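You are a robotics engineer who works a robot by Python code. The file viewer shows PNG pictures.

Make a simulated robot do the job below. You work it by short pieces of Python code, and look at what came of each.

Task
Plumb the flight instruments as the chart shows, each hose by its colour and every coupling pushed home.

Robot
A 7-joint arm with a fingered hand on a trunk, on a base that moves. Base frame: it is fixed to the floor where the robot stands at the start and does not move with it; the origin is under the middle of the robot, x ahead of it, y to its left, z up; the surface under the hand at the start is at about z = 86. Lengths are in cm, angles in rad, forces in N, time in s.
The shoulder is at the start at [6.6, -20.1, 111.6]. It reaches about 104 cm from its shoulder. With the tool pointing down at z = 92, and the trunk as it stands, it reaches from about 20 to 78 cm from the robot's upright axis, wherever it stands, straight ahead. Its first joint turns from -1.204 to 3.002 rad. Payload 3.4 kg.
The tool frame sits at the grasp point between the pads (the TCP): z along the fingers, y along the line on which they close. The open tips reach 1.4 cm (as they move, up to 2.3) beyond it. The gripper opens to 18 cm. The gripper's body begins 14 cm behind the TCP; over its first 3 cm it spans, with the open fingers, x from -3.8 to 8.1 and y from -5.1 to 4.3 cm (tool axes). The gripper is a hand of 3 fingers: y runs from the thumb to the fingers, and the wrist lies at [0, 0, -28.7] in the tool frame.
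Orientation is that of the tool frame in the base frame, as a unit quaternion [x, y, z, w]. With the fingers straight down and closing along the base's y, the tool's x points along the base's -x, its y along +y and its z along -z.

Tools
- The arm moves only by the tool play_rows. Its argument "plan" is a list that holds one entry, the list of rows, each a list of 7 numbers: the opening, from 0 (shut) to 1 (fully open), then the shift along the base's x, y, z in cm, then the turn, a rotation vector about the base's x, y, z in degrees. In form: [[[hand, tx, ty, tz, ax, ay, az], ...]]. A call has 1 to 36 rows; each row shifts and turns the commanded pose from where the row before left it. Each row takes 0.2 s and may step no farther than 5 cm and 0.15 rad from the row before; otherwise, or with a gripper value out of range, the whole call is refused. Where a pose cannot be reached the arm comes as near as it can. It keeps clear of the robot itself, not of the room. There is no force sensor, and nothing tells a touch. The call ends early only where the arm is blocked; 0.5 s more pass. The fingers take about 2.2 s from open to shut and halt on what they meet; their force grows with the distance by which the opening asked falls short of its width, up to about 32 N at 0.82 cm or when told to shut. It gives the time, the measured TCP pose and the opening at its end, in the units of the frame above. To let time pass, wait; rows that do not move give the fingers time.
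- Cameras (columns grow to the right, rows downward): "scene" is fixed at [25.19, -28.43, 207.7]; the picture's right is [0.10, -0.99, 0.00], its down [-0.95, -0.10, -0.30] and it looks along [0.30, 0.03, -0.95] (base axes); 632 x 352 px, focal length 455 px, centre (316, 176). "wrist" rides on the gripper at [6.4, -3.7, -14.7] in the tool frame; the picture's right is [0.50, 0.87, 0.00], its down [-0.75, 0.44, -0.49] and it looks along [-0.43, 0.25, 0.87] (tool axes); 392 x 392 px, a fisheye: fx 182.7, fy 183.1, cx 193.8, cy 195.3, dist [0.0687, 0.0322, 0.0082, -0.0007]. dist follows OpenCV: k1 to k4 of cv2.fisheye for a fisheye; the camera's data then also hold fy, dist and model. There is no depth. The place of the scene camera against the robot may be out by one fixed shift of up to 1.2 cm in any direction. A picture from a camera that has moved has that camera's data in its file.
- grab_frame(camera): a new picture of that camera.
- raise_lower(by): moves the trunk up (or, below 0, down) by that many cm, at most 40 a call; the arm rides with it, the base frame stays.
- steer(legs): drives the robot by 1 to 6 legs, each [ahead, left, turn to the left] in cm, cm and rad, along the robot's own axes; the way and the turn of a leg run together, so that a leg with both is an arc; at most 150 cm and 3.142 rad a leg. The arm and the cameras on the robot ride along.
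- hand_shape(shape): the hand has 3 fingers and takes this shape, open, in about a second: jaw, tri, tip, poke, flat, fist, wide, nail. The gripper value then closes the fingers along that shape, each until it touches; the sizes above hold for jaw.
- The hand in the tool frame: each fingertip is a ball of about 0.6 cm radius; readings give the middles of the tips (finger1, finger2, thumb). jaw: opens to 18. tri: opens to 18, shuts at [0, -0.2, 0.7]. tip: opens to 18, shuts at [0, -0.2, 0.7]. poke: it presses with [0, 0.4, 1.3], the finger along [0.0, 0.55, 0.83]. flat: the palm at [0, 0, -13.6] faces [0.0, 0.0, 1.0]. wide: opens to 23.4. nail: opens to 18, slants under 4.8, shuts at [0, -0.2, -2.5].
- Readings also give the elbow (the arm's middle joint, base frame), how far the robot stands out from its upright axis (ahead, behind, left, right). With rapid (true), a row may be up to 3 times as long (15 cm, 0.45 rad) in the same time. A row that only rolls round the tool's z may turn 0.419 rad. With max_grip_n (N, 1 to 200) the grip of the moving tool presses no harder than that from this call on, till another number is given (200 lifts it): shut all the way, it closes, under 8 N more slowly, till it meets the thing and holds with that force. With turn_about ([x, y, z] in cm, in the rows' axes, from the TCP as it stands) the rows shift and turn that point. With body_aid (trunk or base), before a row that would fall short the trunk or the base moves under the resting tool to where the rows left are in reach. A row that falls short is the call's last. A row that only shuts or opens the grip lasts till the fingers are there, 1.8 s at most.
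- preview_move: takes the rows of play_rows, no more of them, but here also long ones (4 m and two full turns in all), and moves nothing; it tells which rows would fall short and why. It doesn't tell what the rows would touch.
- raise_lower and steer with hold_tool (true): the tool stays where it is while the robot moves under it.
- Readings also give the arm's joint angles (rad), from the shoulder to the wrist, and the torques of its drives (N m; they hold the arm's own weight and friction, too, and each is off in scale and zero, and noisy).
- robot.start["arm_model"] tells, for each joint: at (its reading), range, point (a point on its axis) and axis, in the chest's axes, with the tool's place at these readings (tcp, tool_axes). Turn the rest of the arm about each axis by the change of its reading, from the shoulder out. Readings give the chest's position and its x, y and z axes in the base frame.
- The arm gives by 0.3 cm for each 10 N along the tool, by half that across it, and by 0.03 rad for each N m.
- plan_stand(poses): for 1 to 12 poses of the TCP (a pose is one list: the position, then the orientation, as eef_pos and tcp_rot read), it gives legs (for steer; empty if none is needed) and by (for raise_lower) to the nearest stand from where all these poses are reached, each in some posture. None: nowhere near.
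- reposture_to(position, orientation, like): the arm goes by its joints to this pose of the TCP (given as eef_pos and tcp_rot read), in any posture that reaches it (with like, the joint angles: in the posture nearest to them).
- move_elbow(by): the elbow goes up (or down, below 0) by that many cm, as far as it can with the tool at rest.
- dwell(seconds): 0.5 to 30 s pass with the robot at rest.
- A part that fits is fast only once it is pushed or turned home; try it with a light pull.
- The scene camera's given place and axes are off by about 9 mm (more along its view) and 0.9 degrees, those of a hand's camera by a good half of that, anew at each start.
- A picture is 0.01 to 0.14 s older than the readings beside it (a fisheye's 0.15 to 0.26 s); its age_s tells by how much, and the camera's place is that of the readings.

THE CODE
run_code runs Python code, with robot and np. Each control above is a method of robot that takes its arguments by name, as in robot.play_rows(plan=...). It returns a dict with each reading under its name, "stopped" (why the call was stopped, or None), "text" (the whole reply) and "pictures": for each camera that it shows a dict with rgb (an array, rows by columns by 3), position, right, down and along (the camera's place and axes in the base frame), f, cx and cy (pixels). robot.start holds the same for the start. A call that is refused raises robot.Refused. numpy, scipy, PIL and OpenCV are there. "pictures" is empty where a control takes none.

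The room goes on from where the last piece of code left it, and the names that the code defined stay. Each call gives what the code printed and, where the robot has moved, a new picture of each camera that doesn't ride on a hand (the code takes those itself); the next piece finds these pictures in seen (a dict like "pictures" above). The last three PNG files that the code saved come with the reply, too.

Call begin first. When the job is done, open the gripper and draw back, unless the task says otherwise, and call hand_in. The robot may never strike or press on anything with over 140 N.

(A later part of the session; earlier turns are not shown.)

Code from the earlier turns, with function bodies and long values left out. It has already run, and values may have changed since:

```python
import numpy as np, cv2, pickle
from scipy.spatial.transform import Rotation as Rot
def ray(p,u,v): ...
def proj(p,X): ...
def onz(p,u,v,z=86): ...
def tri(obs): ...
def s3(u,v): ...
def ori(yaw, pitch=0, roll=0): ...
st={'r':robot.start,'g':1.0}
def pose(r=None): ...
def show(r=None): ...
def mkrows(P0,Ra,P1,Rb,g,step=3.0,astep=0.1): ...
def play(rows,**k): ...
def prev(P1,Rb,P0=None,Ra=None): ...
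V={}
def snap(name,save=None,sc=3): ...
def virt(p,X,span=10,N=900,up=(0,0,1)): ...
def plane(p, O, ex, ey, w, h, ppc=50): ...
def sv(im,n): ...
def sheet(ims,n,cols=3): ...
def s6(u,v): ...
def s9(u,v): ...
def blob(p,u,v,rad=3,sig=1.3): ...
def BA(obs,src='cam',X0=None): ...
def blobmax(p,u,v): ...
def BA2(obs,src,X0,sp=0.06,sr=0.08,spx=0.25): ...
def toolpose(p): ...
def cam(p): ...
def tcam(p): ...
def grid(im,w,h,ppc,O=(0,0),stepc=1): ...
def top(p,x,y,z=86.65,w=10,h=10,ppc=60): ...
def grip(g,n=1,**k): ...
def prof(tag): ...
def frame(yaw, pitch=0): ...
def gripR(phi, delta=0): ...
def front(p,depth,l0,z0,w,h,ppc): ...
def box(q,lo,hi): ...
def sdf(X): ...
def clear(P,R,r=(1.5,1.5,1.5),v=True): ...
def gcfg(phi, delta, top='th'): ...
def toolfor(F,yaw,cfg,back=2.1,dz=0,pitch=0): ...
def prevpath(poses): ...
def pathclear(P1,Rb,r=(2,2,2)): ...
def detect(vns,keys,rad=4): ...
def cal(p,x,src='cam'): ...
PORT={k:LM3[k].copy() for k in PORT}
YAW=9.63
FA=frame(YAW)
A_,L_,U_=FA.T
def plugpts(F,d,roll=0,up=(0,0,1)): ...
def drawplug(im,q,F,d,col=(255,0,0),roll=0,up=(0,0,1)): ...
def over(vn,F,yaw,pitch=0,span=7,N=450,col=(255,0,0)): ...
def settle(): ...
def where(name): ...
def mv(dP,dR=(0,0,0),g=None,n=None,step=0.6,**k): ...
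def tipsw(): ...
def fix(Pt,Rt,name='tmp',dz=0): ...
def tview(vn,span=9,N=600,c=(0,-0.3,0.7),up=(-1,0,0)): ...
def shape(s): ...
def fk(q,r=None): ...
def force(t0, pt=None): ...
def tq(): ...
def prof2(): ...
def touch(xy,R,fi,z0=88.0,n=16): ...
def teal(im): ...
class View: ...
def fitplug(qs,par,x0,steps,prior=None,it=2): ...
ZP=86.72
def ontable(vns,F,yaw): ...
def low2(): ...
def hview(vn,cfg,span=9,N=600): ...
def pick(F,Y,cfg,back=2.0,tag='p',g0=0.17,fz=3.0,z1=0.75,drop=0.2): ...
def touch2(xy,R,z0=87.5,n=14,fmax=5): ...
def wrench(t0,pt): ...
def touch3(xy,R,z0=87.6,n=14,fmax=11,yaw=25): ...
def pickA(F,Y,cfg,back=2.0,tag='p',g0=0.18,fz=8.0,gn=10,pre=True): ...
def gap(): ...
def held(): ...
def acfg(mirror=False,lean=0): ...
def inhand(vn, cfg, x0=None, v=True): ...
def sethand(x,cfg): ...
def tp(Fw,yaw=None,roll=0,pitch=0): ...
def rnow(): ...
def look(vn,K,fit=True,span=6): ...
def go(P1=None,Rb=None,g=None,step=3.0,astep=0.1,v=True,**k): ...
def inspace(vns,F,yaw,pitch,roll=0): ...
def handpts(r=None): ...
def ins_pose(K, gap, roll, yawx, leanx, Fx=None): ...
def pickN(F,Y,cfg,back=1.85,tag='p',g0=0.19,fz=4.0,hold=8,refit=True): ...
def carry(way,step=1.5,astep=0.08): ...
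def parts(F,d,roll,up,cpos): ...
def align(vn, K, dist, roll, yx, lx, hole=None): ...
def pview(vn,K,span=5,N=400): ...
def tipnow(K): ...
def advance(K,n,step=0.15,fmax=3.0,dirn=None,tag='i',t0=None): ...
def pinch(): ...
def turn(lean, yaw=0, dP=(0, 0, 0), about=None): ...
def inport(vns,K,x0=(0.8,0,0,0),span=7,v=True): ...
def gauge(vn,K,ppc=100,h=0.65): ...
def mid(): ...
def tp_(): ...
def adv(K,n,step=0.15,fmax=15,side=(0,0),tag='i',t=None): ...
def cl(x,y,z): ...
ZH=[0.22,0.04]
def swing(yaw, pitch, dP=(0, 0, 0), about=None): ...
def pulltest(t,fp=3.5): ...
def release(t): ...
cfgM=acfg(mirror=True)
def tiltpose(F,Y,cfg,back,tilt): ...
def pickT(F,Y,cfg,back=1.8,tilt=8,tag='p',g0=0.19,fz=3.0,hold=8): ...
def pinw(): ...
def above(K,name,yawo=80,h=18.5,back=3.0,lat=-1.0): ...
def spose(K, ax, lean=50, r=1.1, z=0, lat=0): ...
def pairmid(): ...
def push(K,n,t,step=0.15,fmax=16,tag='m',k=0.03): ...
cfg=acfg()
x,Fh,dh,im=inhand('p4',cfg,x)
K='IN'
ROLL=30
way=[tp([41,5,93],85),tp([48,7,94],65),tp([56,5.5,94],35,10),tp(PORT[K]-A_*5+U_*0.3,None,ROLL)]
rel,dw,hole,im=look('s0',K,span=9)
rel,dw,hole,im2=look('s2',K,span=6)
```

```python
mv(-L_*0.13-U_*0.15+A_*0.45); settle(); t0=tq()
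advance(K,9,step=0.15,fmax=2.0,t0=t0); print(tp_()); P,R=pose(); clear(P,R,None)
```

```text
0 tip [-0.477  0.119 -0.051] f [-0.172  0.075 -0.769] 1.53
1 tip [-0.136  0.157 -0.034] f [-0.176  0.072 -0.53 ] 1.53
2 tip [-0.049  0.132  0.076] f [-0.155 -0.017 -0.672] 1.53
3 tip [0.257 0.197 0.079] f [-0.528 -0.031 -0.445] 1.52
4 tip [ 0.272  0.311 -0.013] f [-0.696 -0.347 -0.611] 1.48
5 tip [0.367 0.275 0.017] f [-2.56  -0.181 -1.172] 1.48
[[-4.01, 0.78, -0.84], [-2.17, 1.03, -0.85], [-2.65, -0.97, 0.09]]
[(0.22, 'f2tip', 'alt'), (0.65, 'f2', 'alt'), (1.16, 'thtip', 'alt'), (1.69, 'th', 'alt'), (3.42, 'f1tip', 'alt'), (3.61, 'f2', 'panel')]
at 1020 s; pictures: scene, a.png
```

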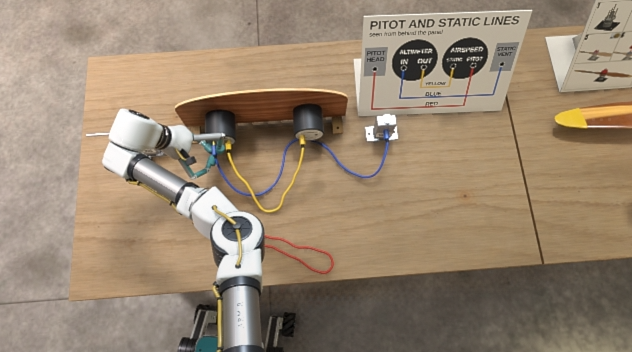

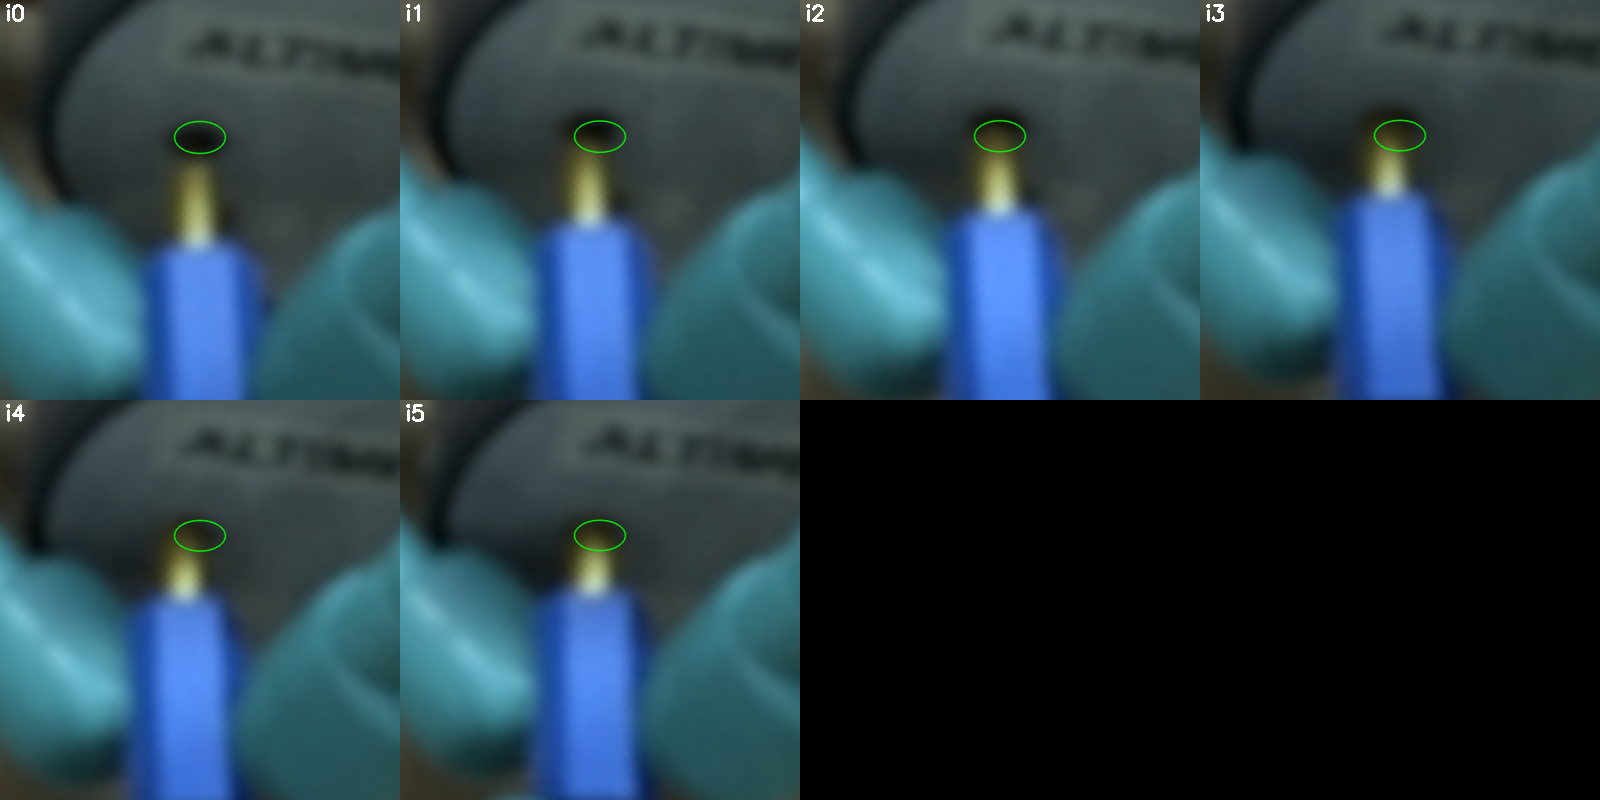

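```python
ims=[gauge('i5',K)]; mv(A_*0.1)
for i in range(3):
    turn(6.5,0,dP=A_*0.05+U_*0.03,about=mid()); print(FA.T@force(t0),tp_(),st['r']['grip_width']); snap('l%d'%i); ims.append(gauge('l%d'%i,K))
sheet(ims,'a.png',4); show(); P,R=pose(); clear(P,R,None)
```

```text
[-2.987 -0.244 -0.68 ] [[-4.08, 0.45, -1.07], [-2.26, 0.93, -0.93], [-2.76, -1.12, -0.14]] 1.48
[-4.03  -0.983 -1.21 ] [[-3.86, 0.59, -1.17], [-2.13, 0.87, -0.99], [-2.4, -1.14, -0.02]] 1.44
[-4.207 -1.054 -2.082] [[-3.78, 0.58, -1.16], [-2.29, 0.9, -0.76], [-2.38, -1.1, 0.11]] 1.39
t 1023.7 pos [65.58  1.15 90.32] yaw,roll,pitch [ 19.9  -30.39  17.94] w 1.39 stop None q [1.073, 0.11, -1.604, 1.401, 0.536, -1.672, -0.646]
[(0.62, 'f2tip', 'alt'), (1.15, 'thtip', 'alt'), (1.2, 'f2', 'alt'), (2.19, 'th', 'alt'), (3.19, 'f1tip', 'alt'), (5.08, 'f1tip', 'table')]
at 1024 s; pictures: scene, a.png
```

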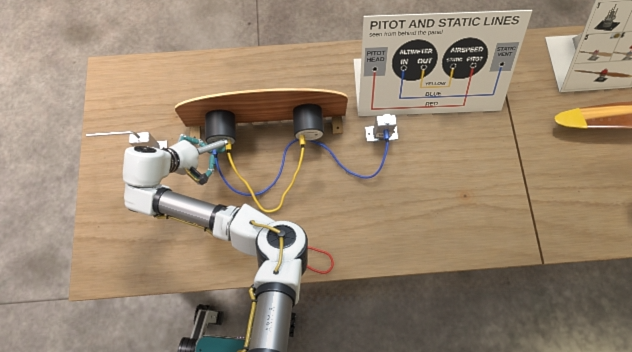

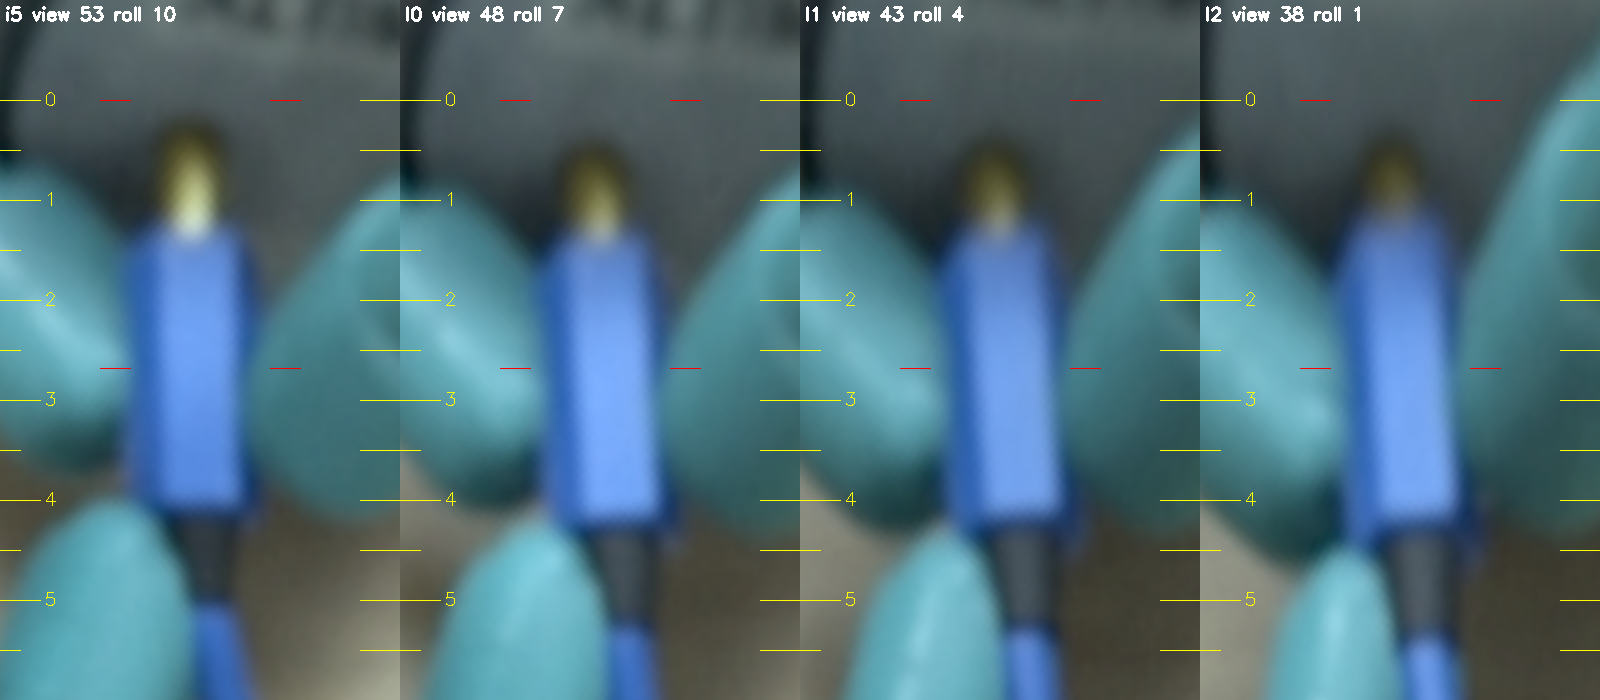

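```python
swing(-4,-5); print(FA.T@force(t0),tp_()); snap('l3'); grip(0,1,max_grip_n=16); print(FA.T@force(t0),tp_())
adv(K,6,step=0.15,fmax=11,tag='m',t=t0); P,R=pose(); clear(P,R,None); sv(gauge('l3',K),'b.png')
```

```text
[-3.545 -1.328 -2.572] [[-3.72, 0.76, -0.75], [-2.09, 1.14, -0.47], [-2.4, -0.93, 0.37]]
g 0 w 1.31 tips [[0.8, 0.71, -2.77], [-0.75, 0.56, -2.53], [-0.02, -1.37, -2.6]]
[-2.36  -0.63  -2.389] [[-3.58, 0.9, -0.7], [-2.02, 1.07, -0.54], [-2.46, -0.75, 0.33]]
0 [[-3.38, 0.83, -0.81], [-1.96, 1.03, -0.72], [-2.26, -0.82, 0.22]] f [-4.274 -0.219 -1.78 ] 1.31
1 [[-3.34, 0.8, -0.79], [-1.93, 1.0, -0.7], [-2.23, -0.85, 0.24]] f [-4.5   -0.537 -2.95 ] 1.31
2 [[-3.43, 0.83, -0.61], [-1.94, 1.11, -0.62], [-2.27, -0.7, 0.35]] f [-6.272 -0.401 -2.367] 1.32
3 [[-3.36, 0.82, -0.62], [-1.88, 1.09, -0.63], [-2.21, -0.71, 0.33]] f [-7.552 -1.072 -3.044] 1.31
4 [[-3.31, 0.83, -0.65], [-1.82, 1.11, -0.66], [-2.12, -0.83, 0.23]] f [-8.764 -1.272 -2.273] 1.31
5 [[-3.16, 0.85, -0.88], [-1.88, 1.08, -0.6], [-2.06, -0.81, 0.19]] f [-10.037  -0.844  -2.861] 1.31
[(0.1, 'f2tip', 'alt'), (0.73, 'thtip', 'alt'), (0.94, 'f2', 'alt'), (1.65, 'th', 'alt'), (2.57, 'f1tip', 'alt'), (4.56, 'f2', 'panel')]
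at 1029 s; pictures: scene, a.png, b.png
```

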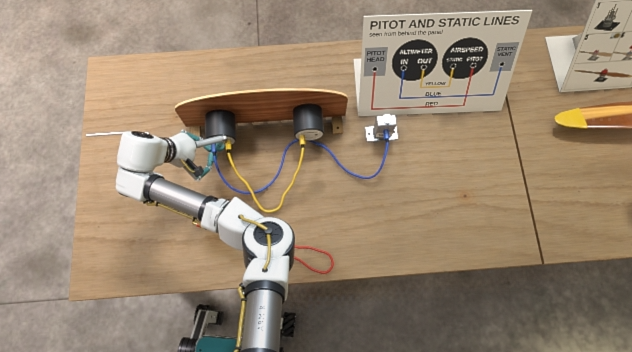

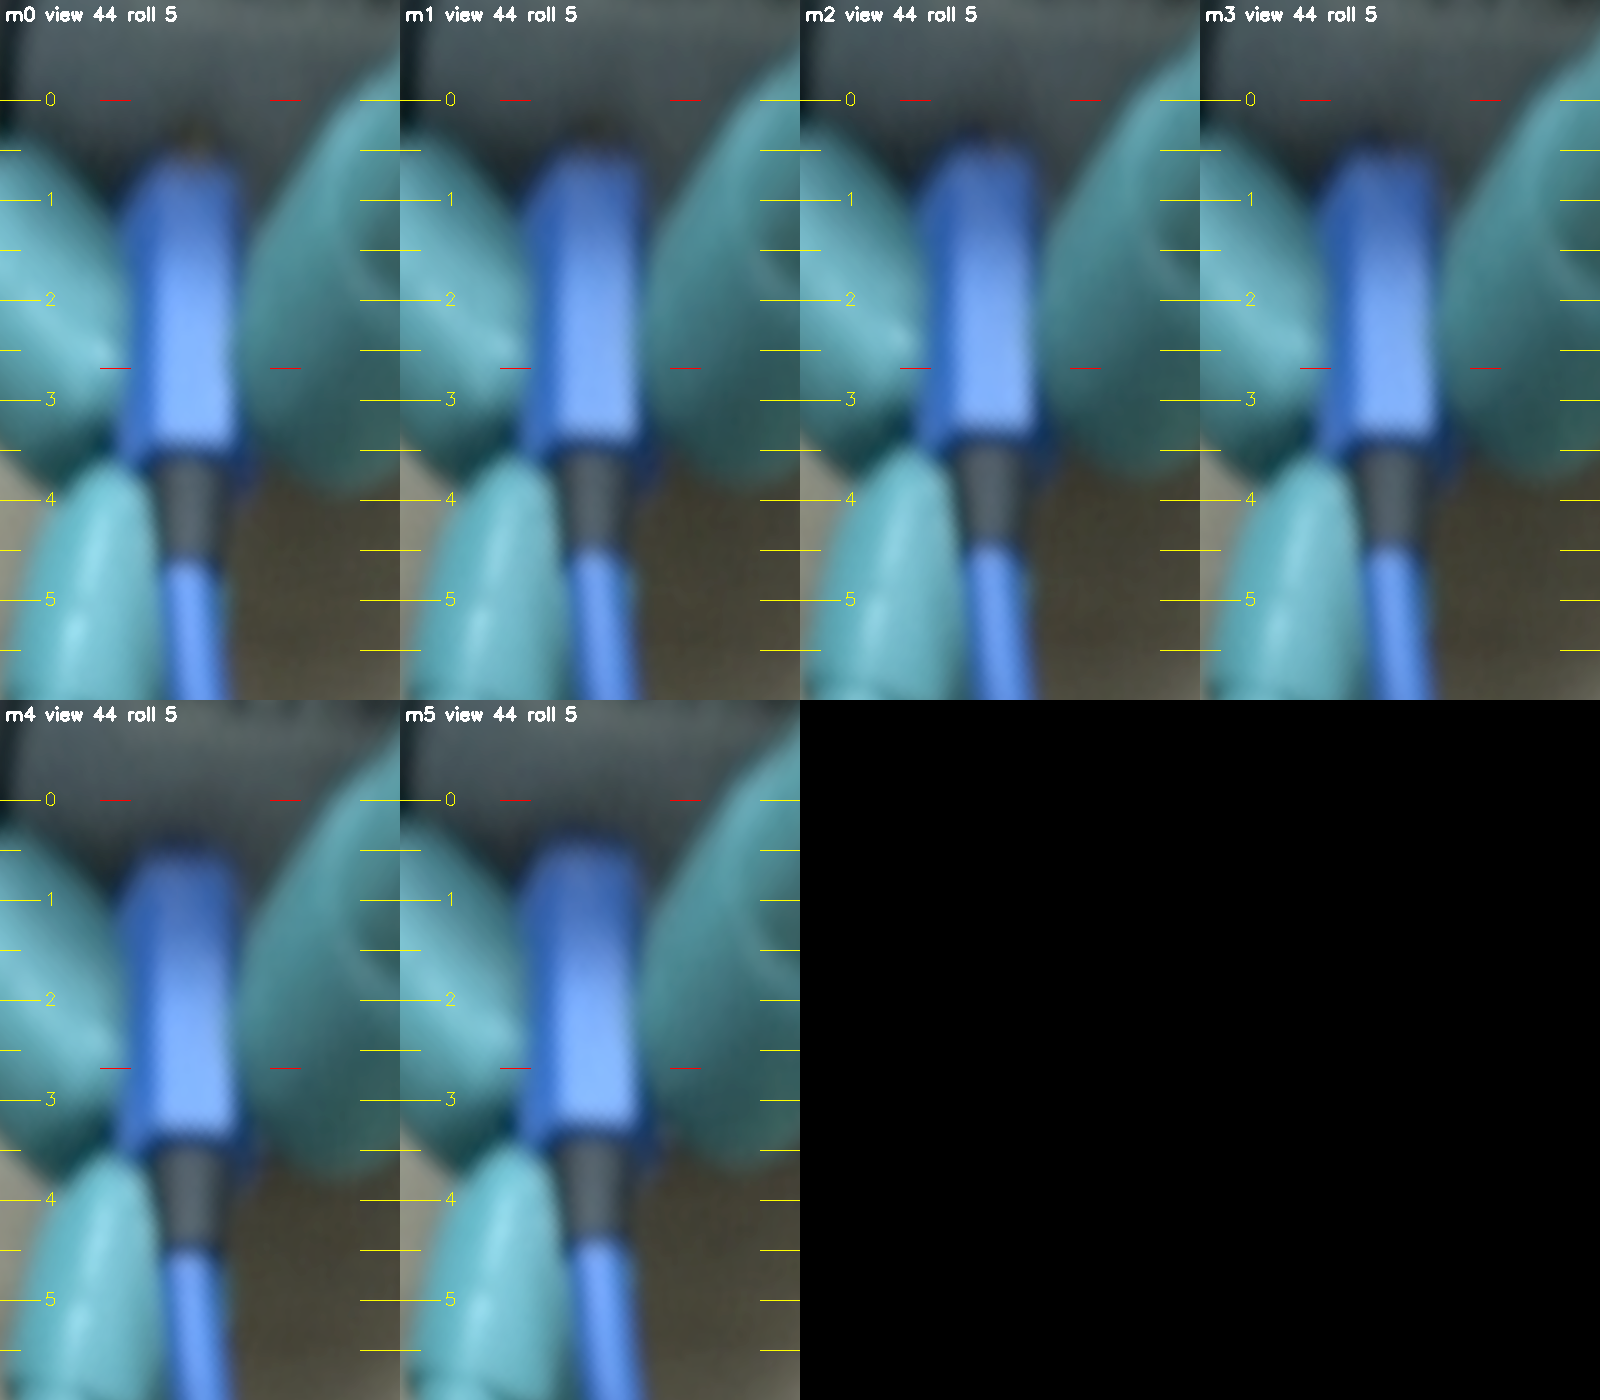

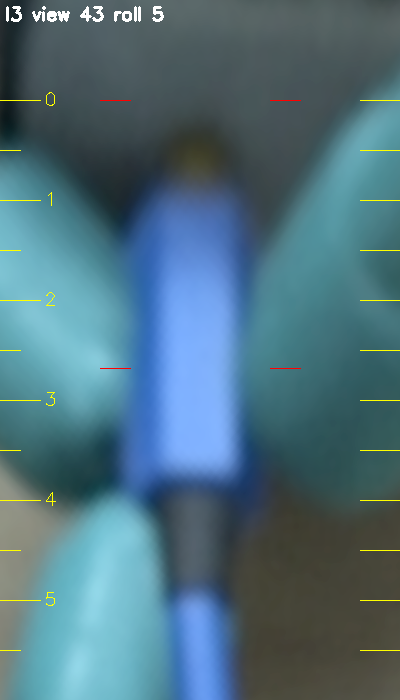

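```python
def unload(t,lim=-3.0):
    for i in range(8):
        mv(-A_*0.15); f=FA.T@force(t); print(f)
        if f[0]>lim: break
    grip(0,1,max_grip_n=6)
unload(t0,-3.5); release(t0); sheet([gauge(n,K) for n in ('q0','q1','q2')],'a.png',3)
```

```text
[-8.161 -0.849 -3.096]
[-6.448 -0.18  -3.036]
[-4.916 -0.102 -2.517]
[-2.246  0.913 -2.347]
g 0 w 1.35 tips [[0.9, 0.65, -2.8], [-0.73, 0.67, -2.57], [0.01, -1.42, -2.52]]
g 0.115 w 1.94 tips [[1.2, 0.9, -2.69], [-1.0, 0.91, -2.54], [-0.04, -1.55, -2.53]]
[-0.492  1.204  0.042]
g 0.2 w 3.59 tips [[2.12, 1.26, -2.53], [-1.98, 1.3, -2.49], [-0.02, -2.41, -2.49]]
[ 0.221  0.012 -0.103] [[-5.15, 0.8, -1.18], [-1.25, 1.88, -0.46], [-2.6, -1.82, 0.99]]
[ 0.587  0.353 -0.676]
[ 0.643  0.329 -0.622]
at 1038 s; pictures: scene, b.png, a.png
```

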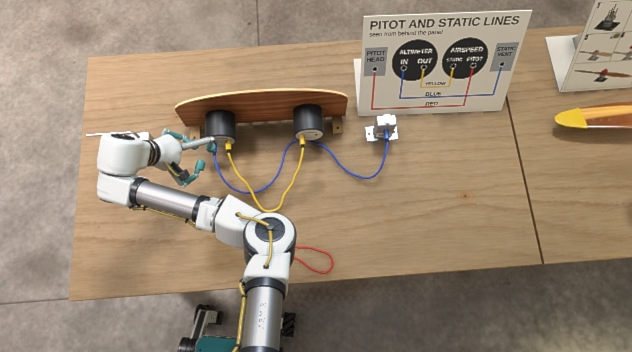

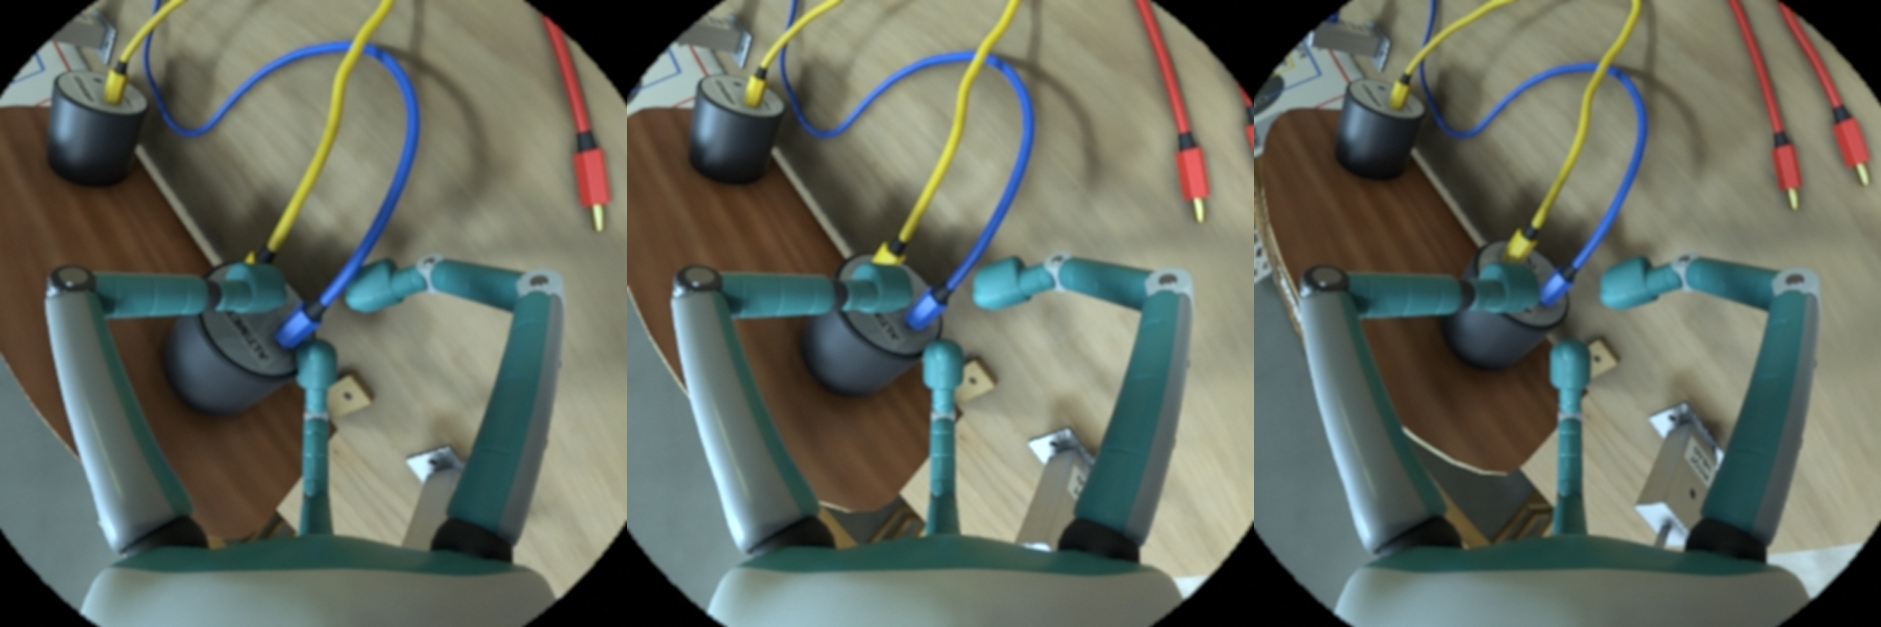

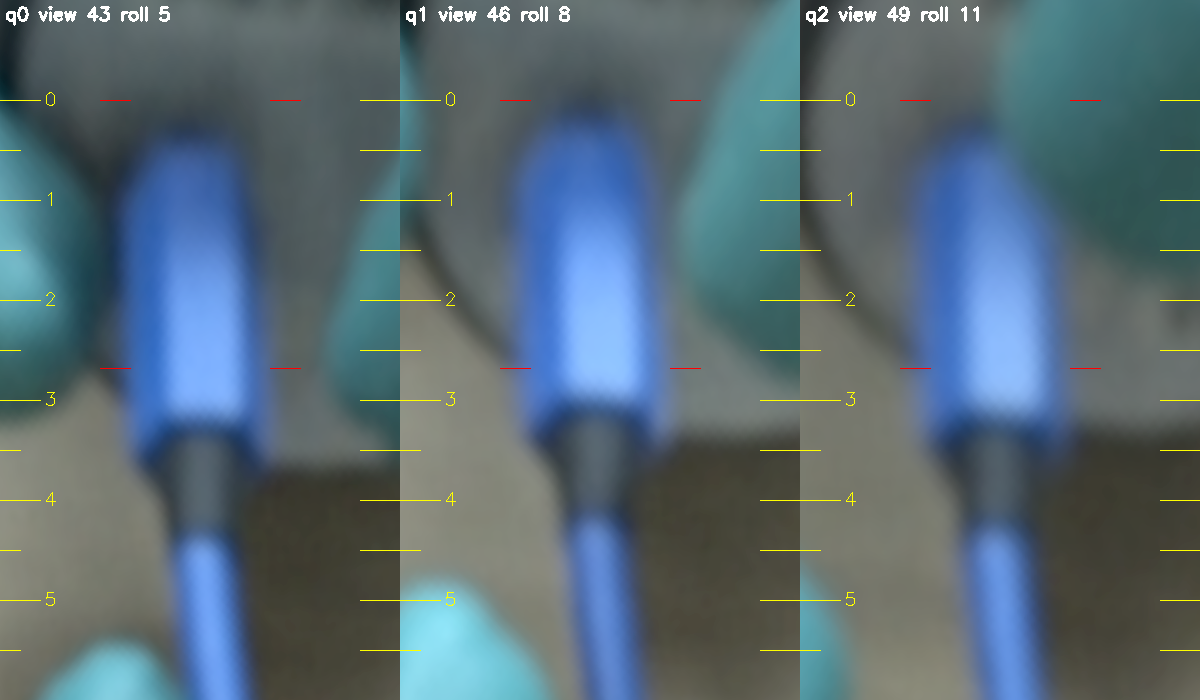

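```python
def spose(K,ax,lean=58,r=1.0,z=0,lat=0,roll=0):
    Rr=frame(YAW)@Rot.from_euler('x',-roll,degrees=True).as_matrix()
    R=Rr@Rot.from_euler('y',-lean,degrees=True).as_matrix()@ori(90,0)
    m=np.array([0,0.5*r,-2.5]); return PORT[K]+FA@[ax,lat,0]+Rr[:,2]*z-R@m,R
def sapproach(K,roll,lat=0.0):
    way=[spose(K,-8,35,z=7,roll=roll,lat=lat),spose(K,-4.6,58,z=3.2,roll=roll,lat=lat)]; prevpath(way+[spose(K,-3,58,roll=roll)])
    for P1,R1 in way:
        pc=pathclear(P1,R1,None); print(pc); assert pc[0][0]>0.5; go(P1,R1,g=0.13,step=1.5,astep=0.08)
    settle(); snap('w0'); print(tp_()); sheet([gauge('w0',K),cv2.resize(V['w0']['rgb'],(700,700),interpolation=cv2.INTER_CUBIC)],'a.png',2)
mv(U_*3-A_*2,step=1.5); sapproach(K,15,0.03)
```

```text
5 every row is in reach
fingertips at the last pose, as now bent (base frame): [[64.1, -0.4, 93.2], [63.4, 3.5, 92.0], [65.5, 2.7, 95.6]]
((6.12, 'f2tip', 'alt'), np.float64(0.0))
t 1043.1 pos [60.77  2.62 98.28] yaw,roll,pitch [109.77 -33.84 -18.02] w 2.31 stop None q [1.374, 0.326, -1.881, 1.93, 0.62, -1.529, -1.609]
((3.26, 'thtip', 'alt'), np.float64(1.0))
t 1044.7 pos [64.71  2.63 95.3 ] yaw,roll,pitch [121.95 -54.86 -26.78] w 2.32 stop None q [1.257, 0.354, -2.087, 1.806, 0.019, -1.389, -1.405]
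[[-4.67, -0.92, 3.27], [-4.74, 2.15, 2.42], [-3.26, 1.23, 5.05]]
at 1045 s; pictures: scene, a.png
```

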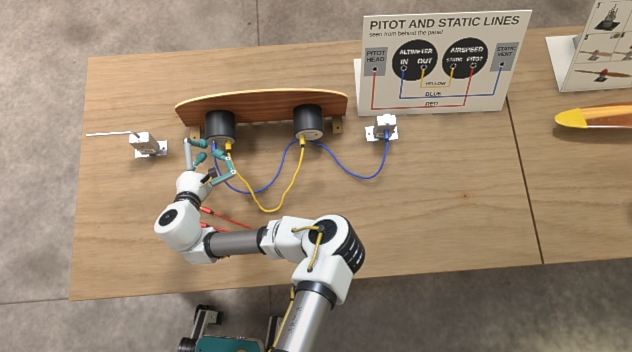

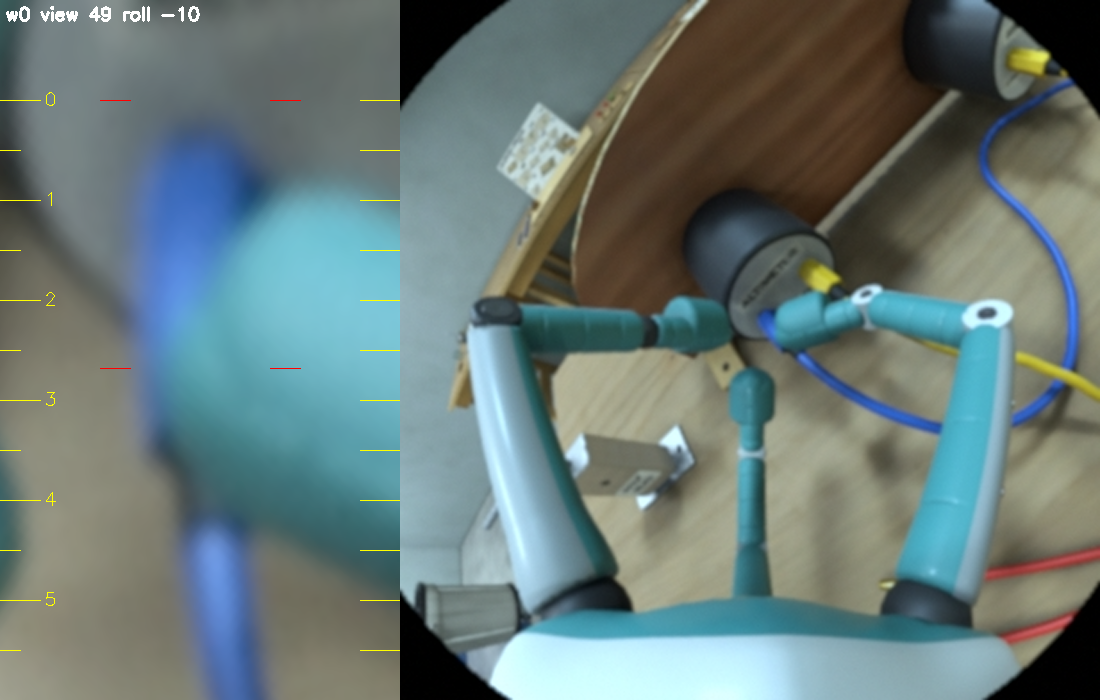

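```python
def spush(K,roll,lat=0.0,ax=-4.05,fmax=21):
    P1,R1=spose(K,ax,58,z=0.05,roll=roll,lat=lat); P,R=pose(); mv(P1-P,step=0.5); settle()
    P,R=where('w1'); print('err',FA.T@(P1-P)); mv((P1-P)*0.6); settle(); t=tq(); print(tp_())
    grip(0.06,1,max_grip_n=25); print(FA.T@force(t),tp_()); grip(0.025,1); print(FA.T@force(t),tp_())
    push(K,16,t,fmax=fmax); return t
t1=spush(K,15,0.0)
```

```text
err [-0.072  0.072  0.078]
[[-4.13, -1.47, 0.09], [-4.11, 1.46, -0.76], [-2.63, 0.55, 1.87]]
g 0.06 w 1.14 tips [[1.11, 0.65, -2.55], [-1.0, 0.64, -2.43], [-0.01, -1.21, -2.47]]
[-1.223 -0.369 -0.052] [[-4.06, -1.07, 0.2], [-3.94, 0.95, -0.4], [-3.0, 0.4, 1.39]]
g 0.025 w 0.5 tips [[0.94, 0.45, -2.4], [-0.98, 0.49, -2.42], [0.02, -0.89, -2.43]]
[-3.787 -0.514  0.732] [[-3.99, -0.79, 0.3], [-4.03, 1.05, -0.22], [-3.3, 0.39, 1.17]]
0 [[-3.92, -0.91, 0.28], [-4.02, 0.89, -0.18], [-3.25, 0.27, 1.1]] f [-4.839 -0.536  0.31 ]
1 [[-3.93, -0.82, 0.11], [-3.95, 0.97, -0.42], [-3.25, 0.35, 0.93]] f [-5.986 -0.591 -0.208]
2 [[-3.98, -0.79, 0.04], [-3.89, 0.97, -0.49], [-3.25, 0.36, 0.96]] f [-8.498 -1.102  0.757]
3 [[-3.97, -0.77, 0.08], [-3.9, 0.97, -0.45], [-3.17, 0.4, 0.97]] f [-10.066  -0.948   0.026]
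4 [[-3.74, -0.82, 0.15], [-3.77, 0.77, -0.31], [-2.94, 0.29, 1.09]] f [-12.099  -1.152  -0.321]
5 [[-3.77, -0.82, 0.13], [-3.85, 0.81, -0.23], [-3.27, 0.45, 1.08]] f [-11.229  -0.017   0.111]
6 [[-3.75, -0.83, 0.12], [-3.83, 0.8, -0.24], [-3.37, 0.37, 1.0]] f [-13.713  -0.596   1.461]
7 [[-3.78, -0.98, -0.01], [-3.86, 0.65, -0.37], [-3.4, 0.22, 0.87]] f [-15.46   -0.967   0.996]
8 [[-3.33, -0.82, 0.03], [-3.41, 0.81, -0.33], [-2.95, 0.38, 0.91]] f [-14.016  -0.482   0.555]
9 [[-3.37, -0.76, 0.02], [-3.45, 0.87, -0.35], [-2.99, 0.43, 0.89]] f [-15.831  -0.78    1.124]
10 [[-3.27, -0.8, 0.12], [-3.34, 0.77, -0.38], [-2.89, 0.39, 0.99]] f [-16.101  -0.436   0.035]
11 [[-3.23, -0.74, 0.1], [-3.3, 0.81, -0.35], [-2.84, 0.43, 1.03]] f [-19.913  -0.803   1.561]
12 [[-3.23, -0.65, 0.16], [-3.29, 0.9, -0.29], [-2.84, 0.52, 1.09]] f [-20.079  -0.706   1.522]
13 [[-3.23, -0.77, 0.21], [-3.4, 0.86, -0.25], [-2.9, 0.35, 1.05]] f [-23.081  -0.684   1.646]
at 1059 s; pictures: scene, a.png
```

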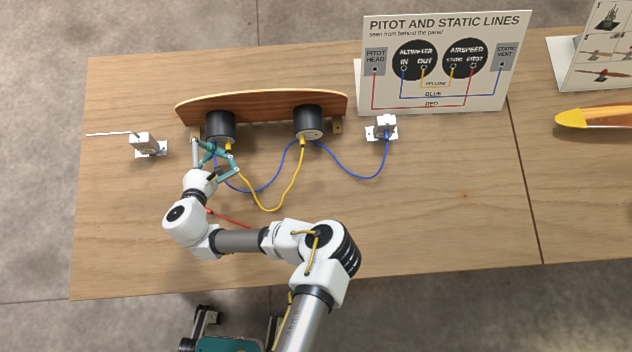

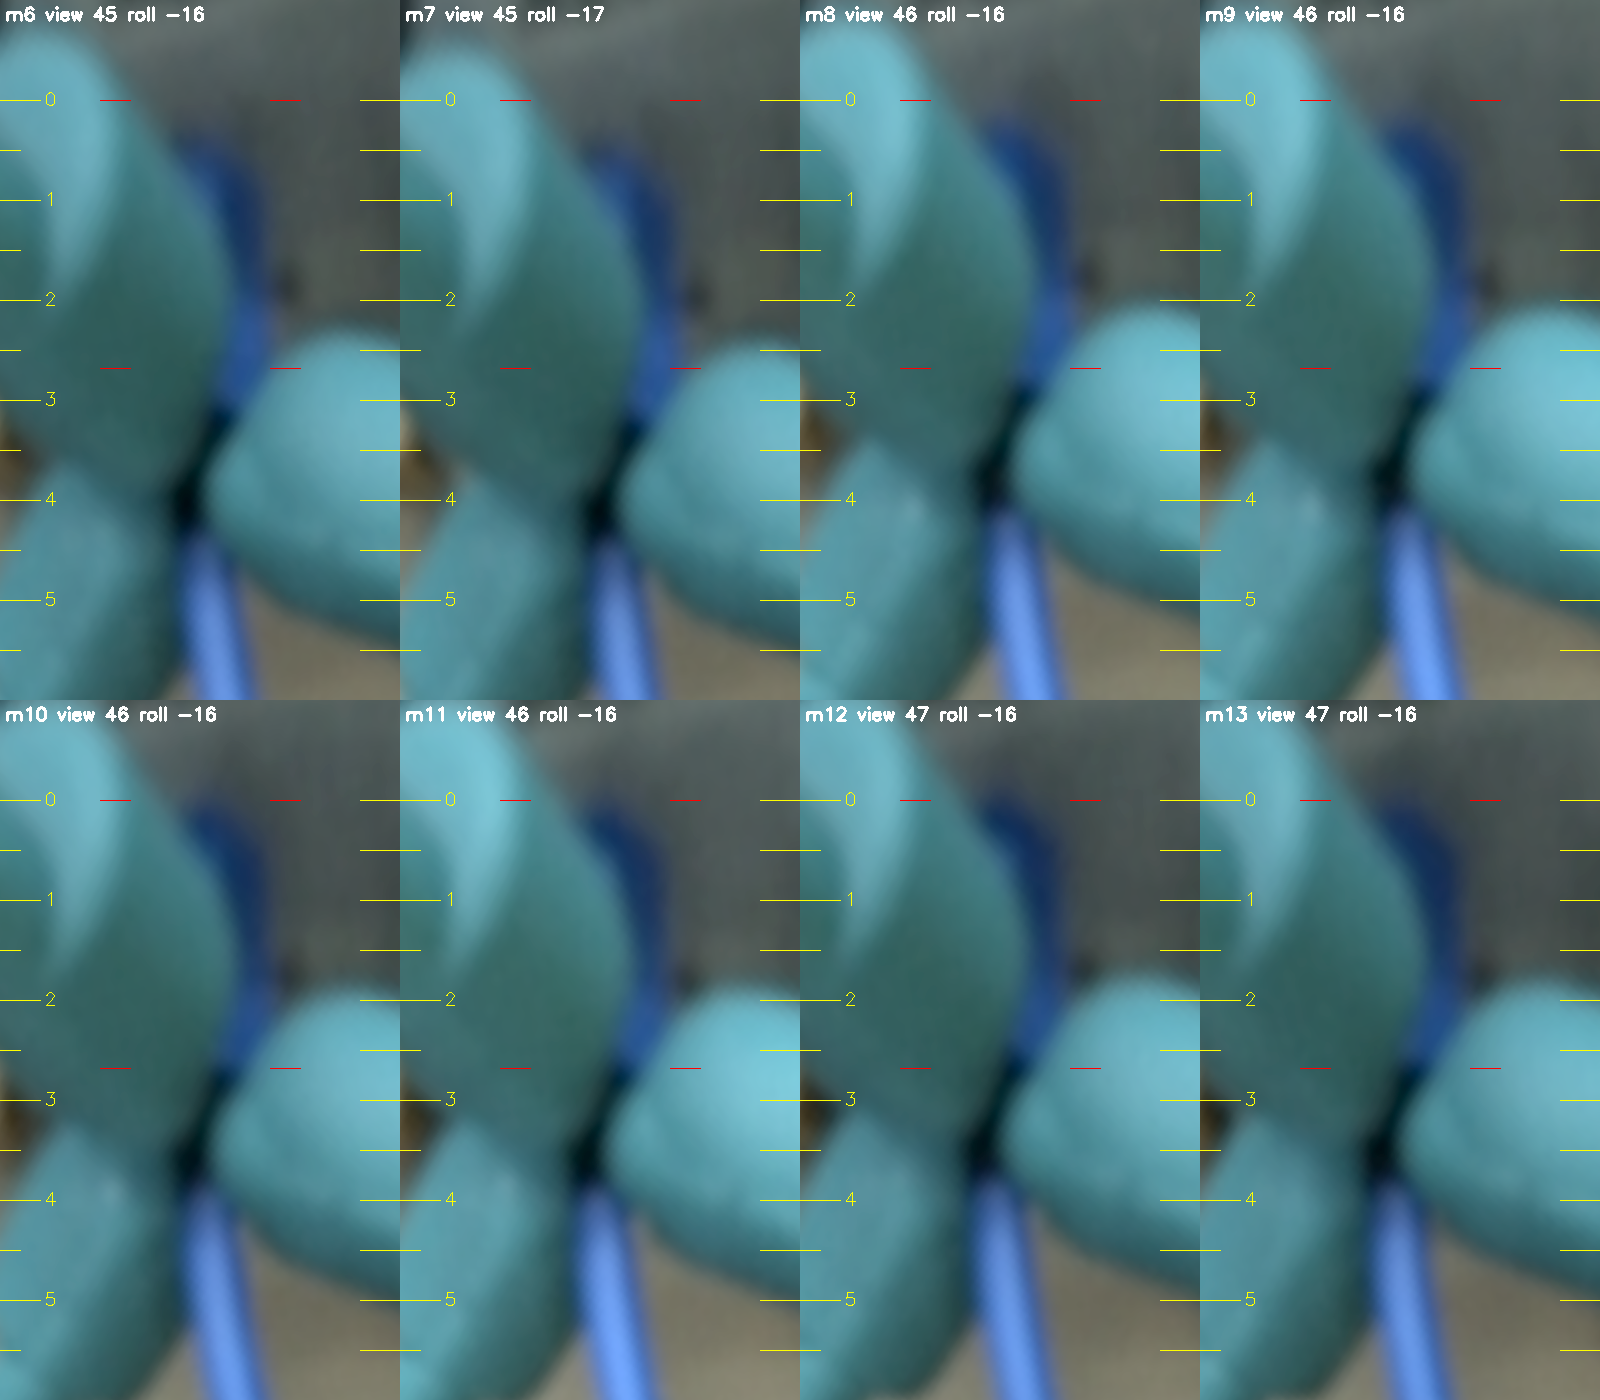

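```python
def sleave(K,t,roll):
    for i in range(12):
        f=FA.T@force(t); mv(-A_*(0.35 if f[0]<-7 else 0.15)); f=FA.T@force(t); print(f,np.round((pairmid()-PORT[K])@FA,2))
        if f[0]>2.0 or (pairmid()-PORT[K])@A_<-3.75: break
    grip(0.14,1); print(FA.T@force(t),tp_())
    up=U_*np.cos(np.radians(roll))+L_*np.sin(np.radians(roll))
    mv(up*4-A_*1.0,step=0.6); print(FA.T@force(t)); snap('w3'); mv(U_*4-A_*2,step=1.5)
sleave(K,t1,15)
go(np.array([57,2,100.]),ori(YAW+80,0),step=1.5,astep=0.08)
above('IN','v3',lat=-1.5); sheet([gauge('v3','IN'),gauge('v3','OUT')],'a.png',2)
```

```text
[-16.729   0.274   0.484] [-3.33  0.05 -0.  ]
[-11.894   1.821  -1.303] [-3.37  0.1  -0.08]
[-4.867  1.849 -1.54 ] [-3.4   0.01  0.01]
[-4.583  2.065 -1.19 ] [-3.41 -0.01  0.07]
[-1.353  1.418 -2.063] [-3.25 -0.1   0.08]
[-0.116  1.979 -2.374] [-3.25 -0.03  0.12]
[ 0.683  1.528 -1.747] [-3.57  0.11  0.26]
[ 0.969  1.999 -0.84 ] [-3.59 -0.02  0.22]
[ 2.271  1.859 -2.552] [-3.73 -0.23  0.16]
g 0.14 w 2.58 tips [[1.63, 0.91, -2.47], [-1.53, 1.0, -2.58], [0.02, -1.87, -2.53]]
[-0.827 -0.131 -0.09 ] [[-4.13, -1.82, 0.33], [-4.26, 1.23, -0.51], [-2.69, 0.36, 2.22]]
[ 0.121 -0.154 -1.23 ]
t 1073.1 pos [57.11  2.04 99.94] yaw,roll,pitch [89.68 -0.08 -0.08] w 2.5 stop None q [1.412, 0.339, -1.56, 1.679, 1.408, -1.546, -1.794]
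[(4.0, 'th', 'panel'), (4.91, 'thtip', 'alt'), (5.58, 'th', 'alt'), (7.4, 'f1tip', 'alt'), (8.59, 'f2tip', 'alt'), (8.72, 'thtip', 'panel')]
((4.03, 'th', 'panel'), np.float64(1.0))
at 1076 s; pictures: scene, a.png
```

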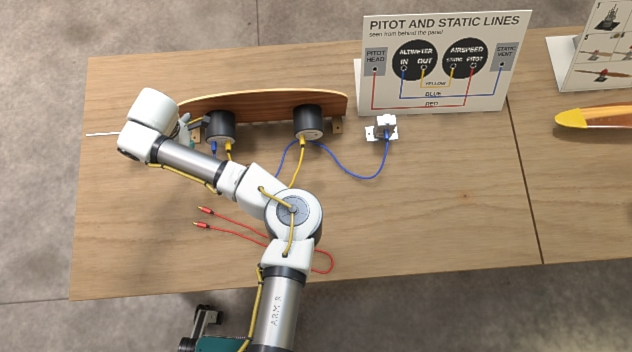

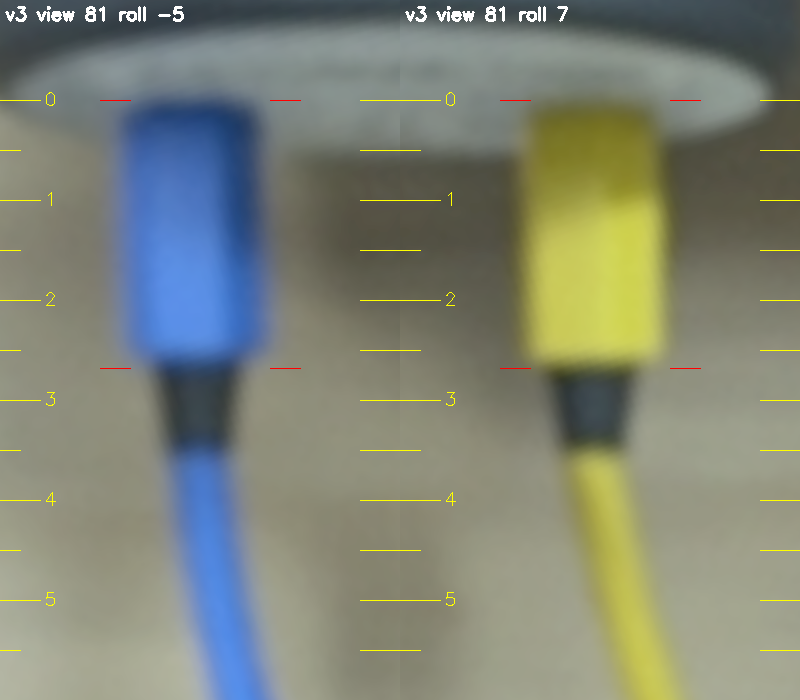

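```python
cfg=cfgM; go(np.array([53,6,101.]),ori(50,0),step=2,g=0.19)
st['r']=robot.raise_lower(by=-10,hold_tool=True); show()
Pg,Rg=toolfor([45.8,5.2,ZP],75,cfg); go(Pg+[0,0,6],Rg,step=2); settle(); snap('r0')
sv(top(V['r0'],48,2,z=86.7,w=18,h=18,ppc=45),'a.png')
```

```text
t 1078.1 pos [ 53.07   5.9  101.  ] yaw,roll,pitch [50.16 -0.1  -0.05] w 3.38 stop None q [1.388, 0.293, -1.525, 1.768, 1.393, -1.599, -0.977]
t 1080.2 pos [ 53.07   5.87 101.05] yaw,roll,pitch [50.05  0.   -0.  ] w 3.38 stop None q [1.534, 0.295, -1.41, 1.808, 1.543, -1.726, -0.939]
t 1082.2 pos [45.55  2.94 90.12] yaw,roll,pitch [14.95  0.21  0.14] w 3.38 stop None q [1.337, 0.421, -1.513, 2.079, 1.335, -1.642, -0.187]
at 1083 s; pictures: scene, a.png
```

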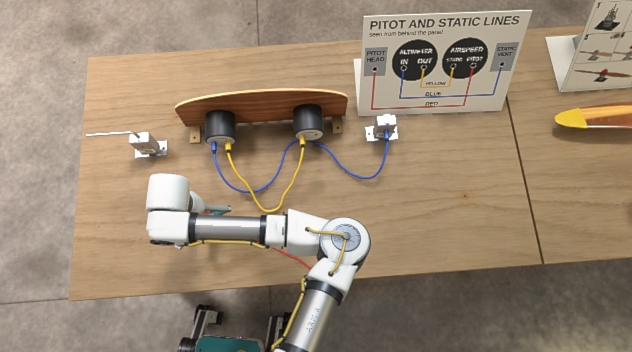

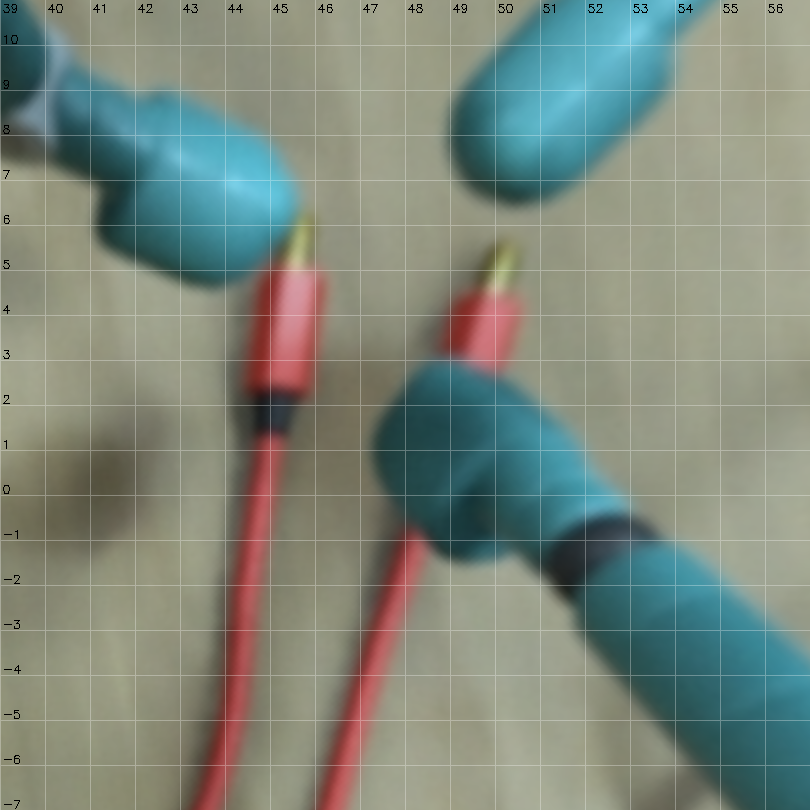

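```python
F,Y=ontable(['r0'],[45.5,4.9],82); ZH[:]=[0.18,0.08]
pickT(F,Y,cfg,back=1.8,tilt=6,fz=3.5); show()
x,Fh,dh,im=inhand('p3',cfg,[1.8,0.2,0.25,0.7,0,-1.5]); sv(im,'b.png')
```

```text
plug [45.5    4.822] 82.18087675506901 425.039882725239
[(14.89, 'f2', 'head'), (15.35, 'f2', 'alt'), (15.45, 'palm', 'alt')]
g 0.19 w 3.38 tips [[2.02, 1.15, -2.37], [-2.0, 1.26, -2.48], [-0.02, -2.37, -2.46]]
fix [-0.088 -0.165  0.044] [ 0.072 -0.108 -0.091]
plug [45.535  4.854] 81.77435138616516 506.84337185717783
shift [0.035 0.032 0.   ] -0.40652536890384283
3 [ 0.017 -0.848  5.094] [86.885 86.636 86.752]
g 0 w 1.64 tips [[1.28, 0.79, -2.51], [-1.22, 0.45, -2.61], [0.01, -1.2, -2.63]]
g 0 w 1.62 tips [[1.29, 0.74, -2.55], [-1.22, 0.45, -2.61], [0.01, -1.2, -2.63]]
[0.145 0.627 1.009] [[-1.858  1.094  0.196]
 [-0.862 -1.221  0.006]
 [-2.905 -0.977  0.05 ]]
g 0 w 1.35 tips [[1.38, 0.78, -2.4], [-1.03, 0.25, -2.67], [0.02, -1.12, -2.77]]
t 1093.3 pos [45.46  2.94 85.4 ] yaw,roll,pitch [21.56  3.01 -5.38] w 1.35 stop None q [1.288, 0.408, -1.55, 1.962, 1.374, -1.574, -0.401]
p3 F [1.927 0.238 0.254] yaw,pitch,roll [  5.466   1.391 -16.628] cost 620.9 mid [-0.069  0.015  0.06 ]
at 1093 s; pictures: scene, a.png, b.png
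```

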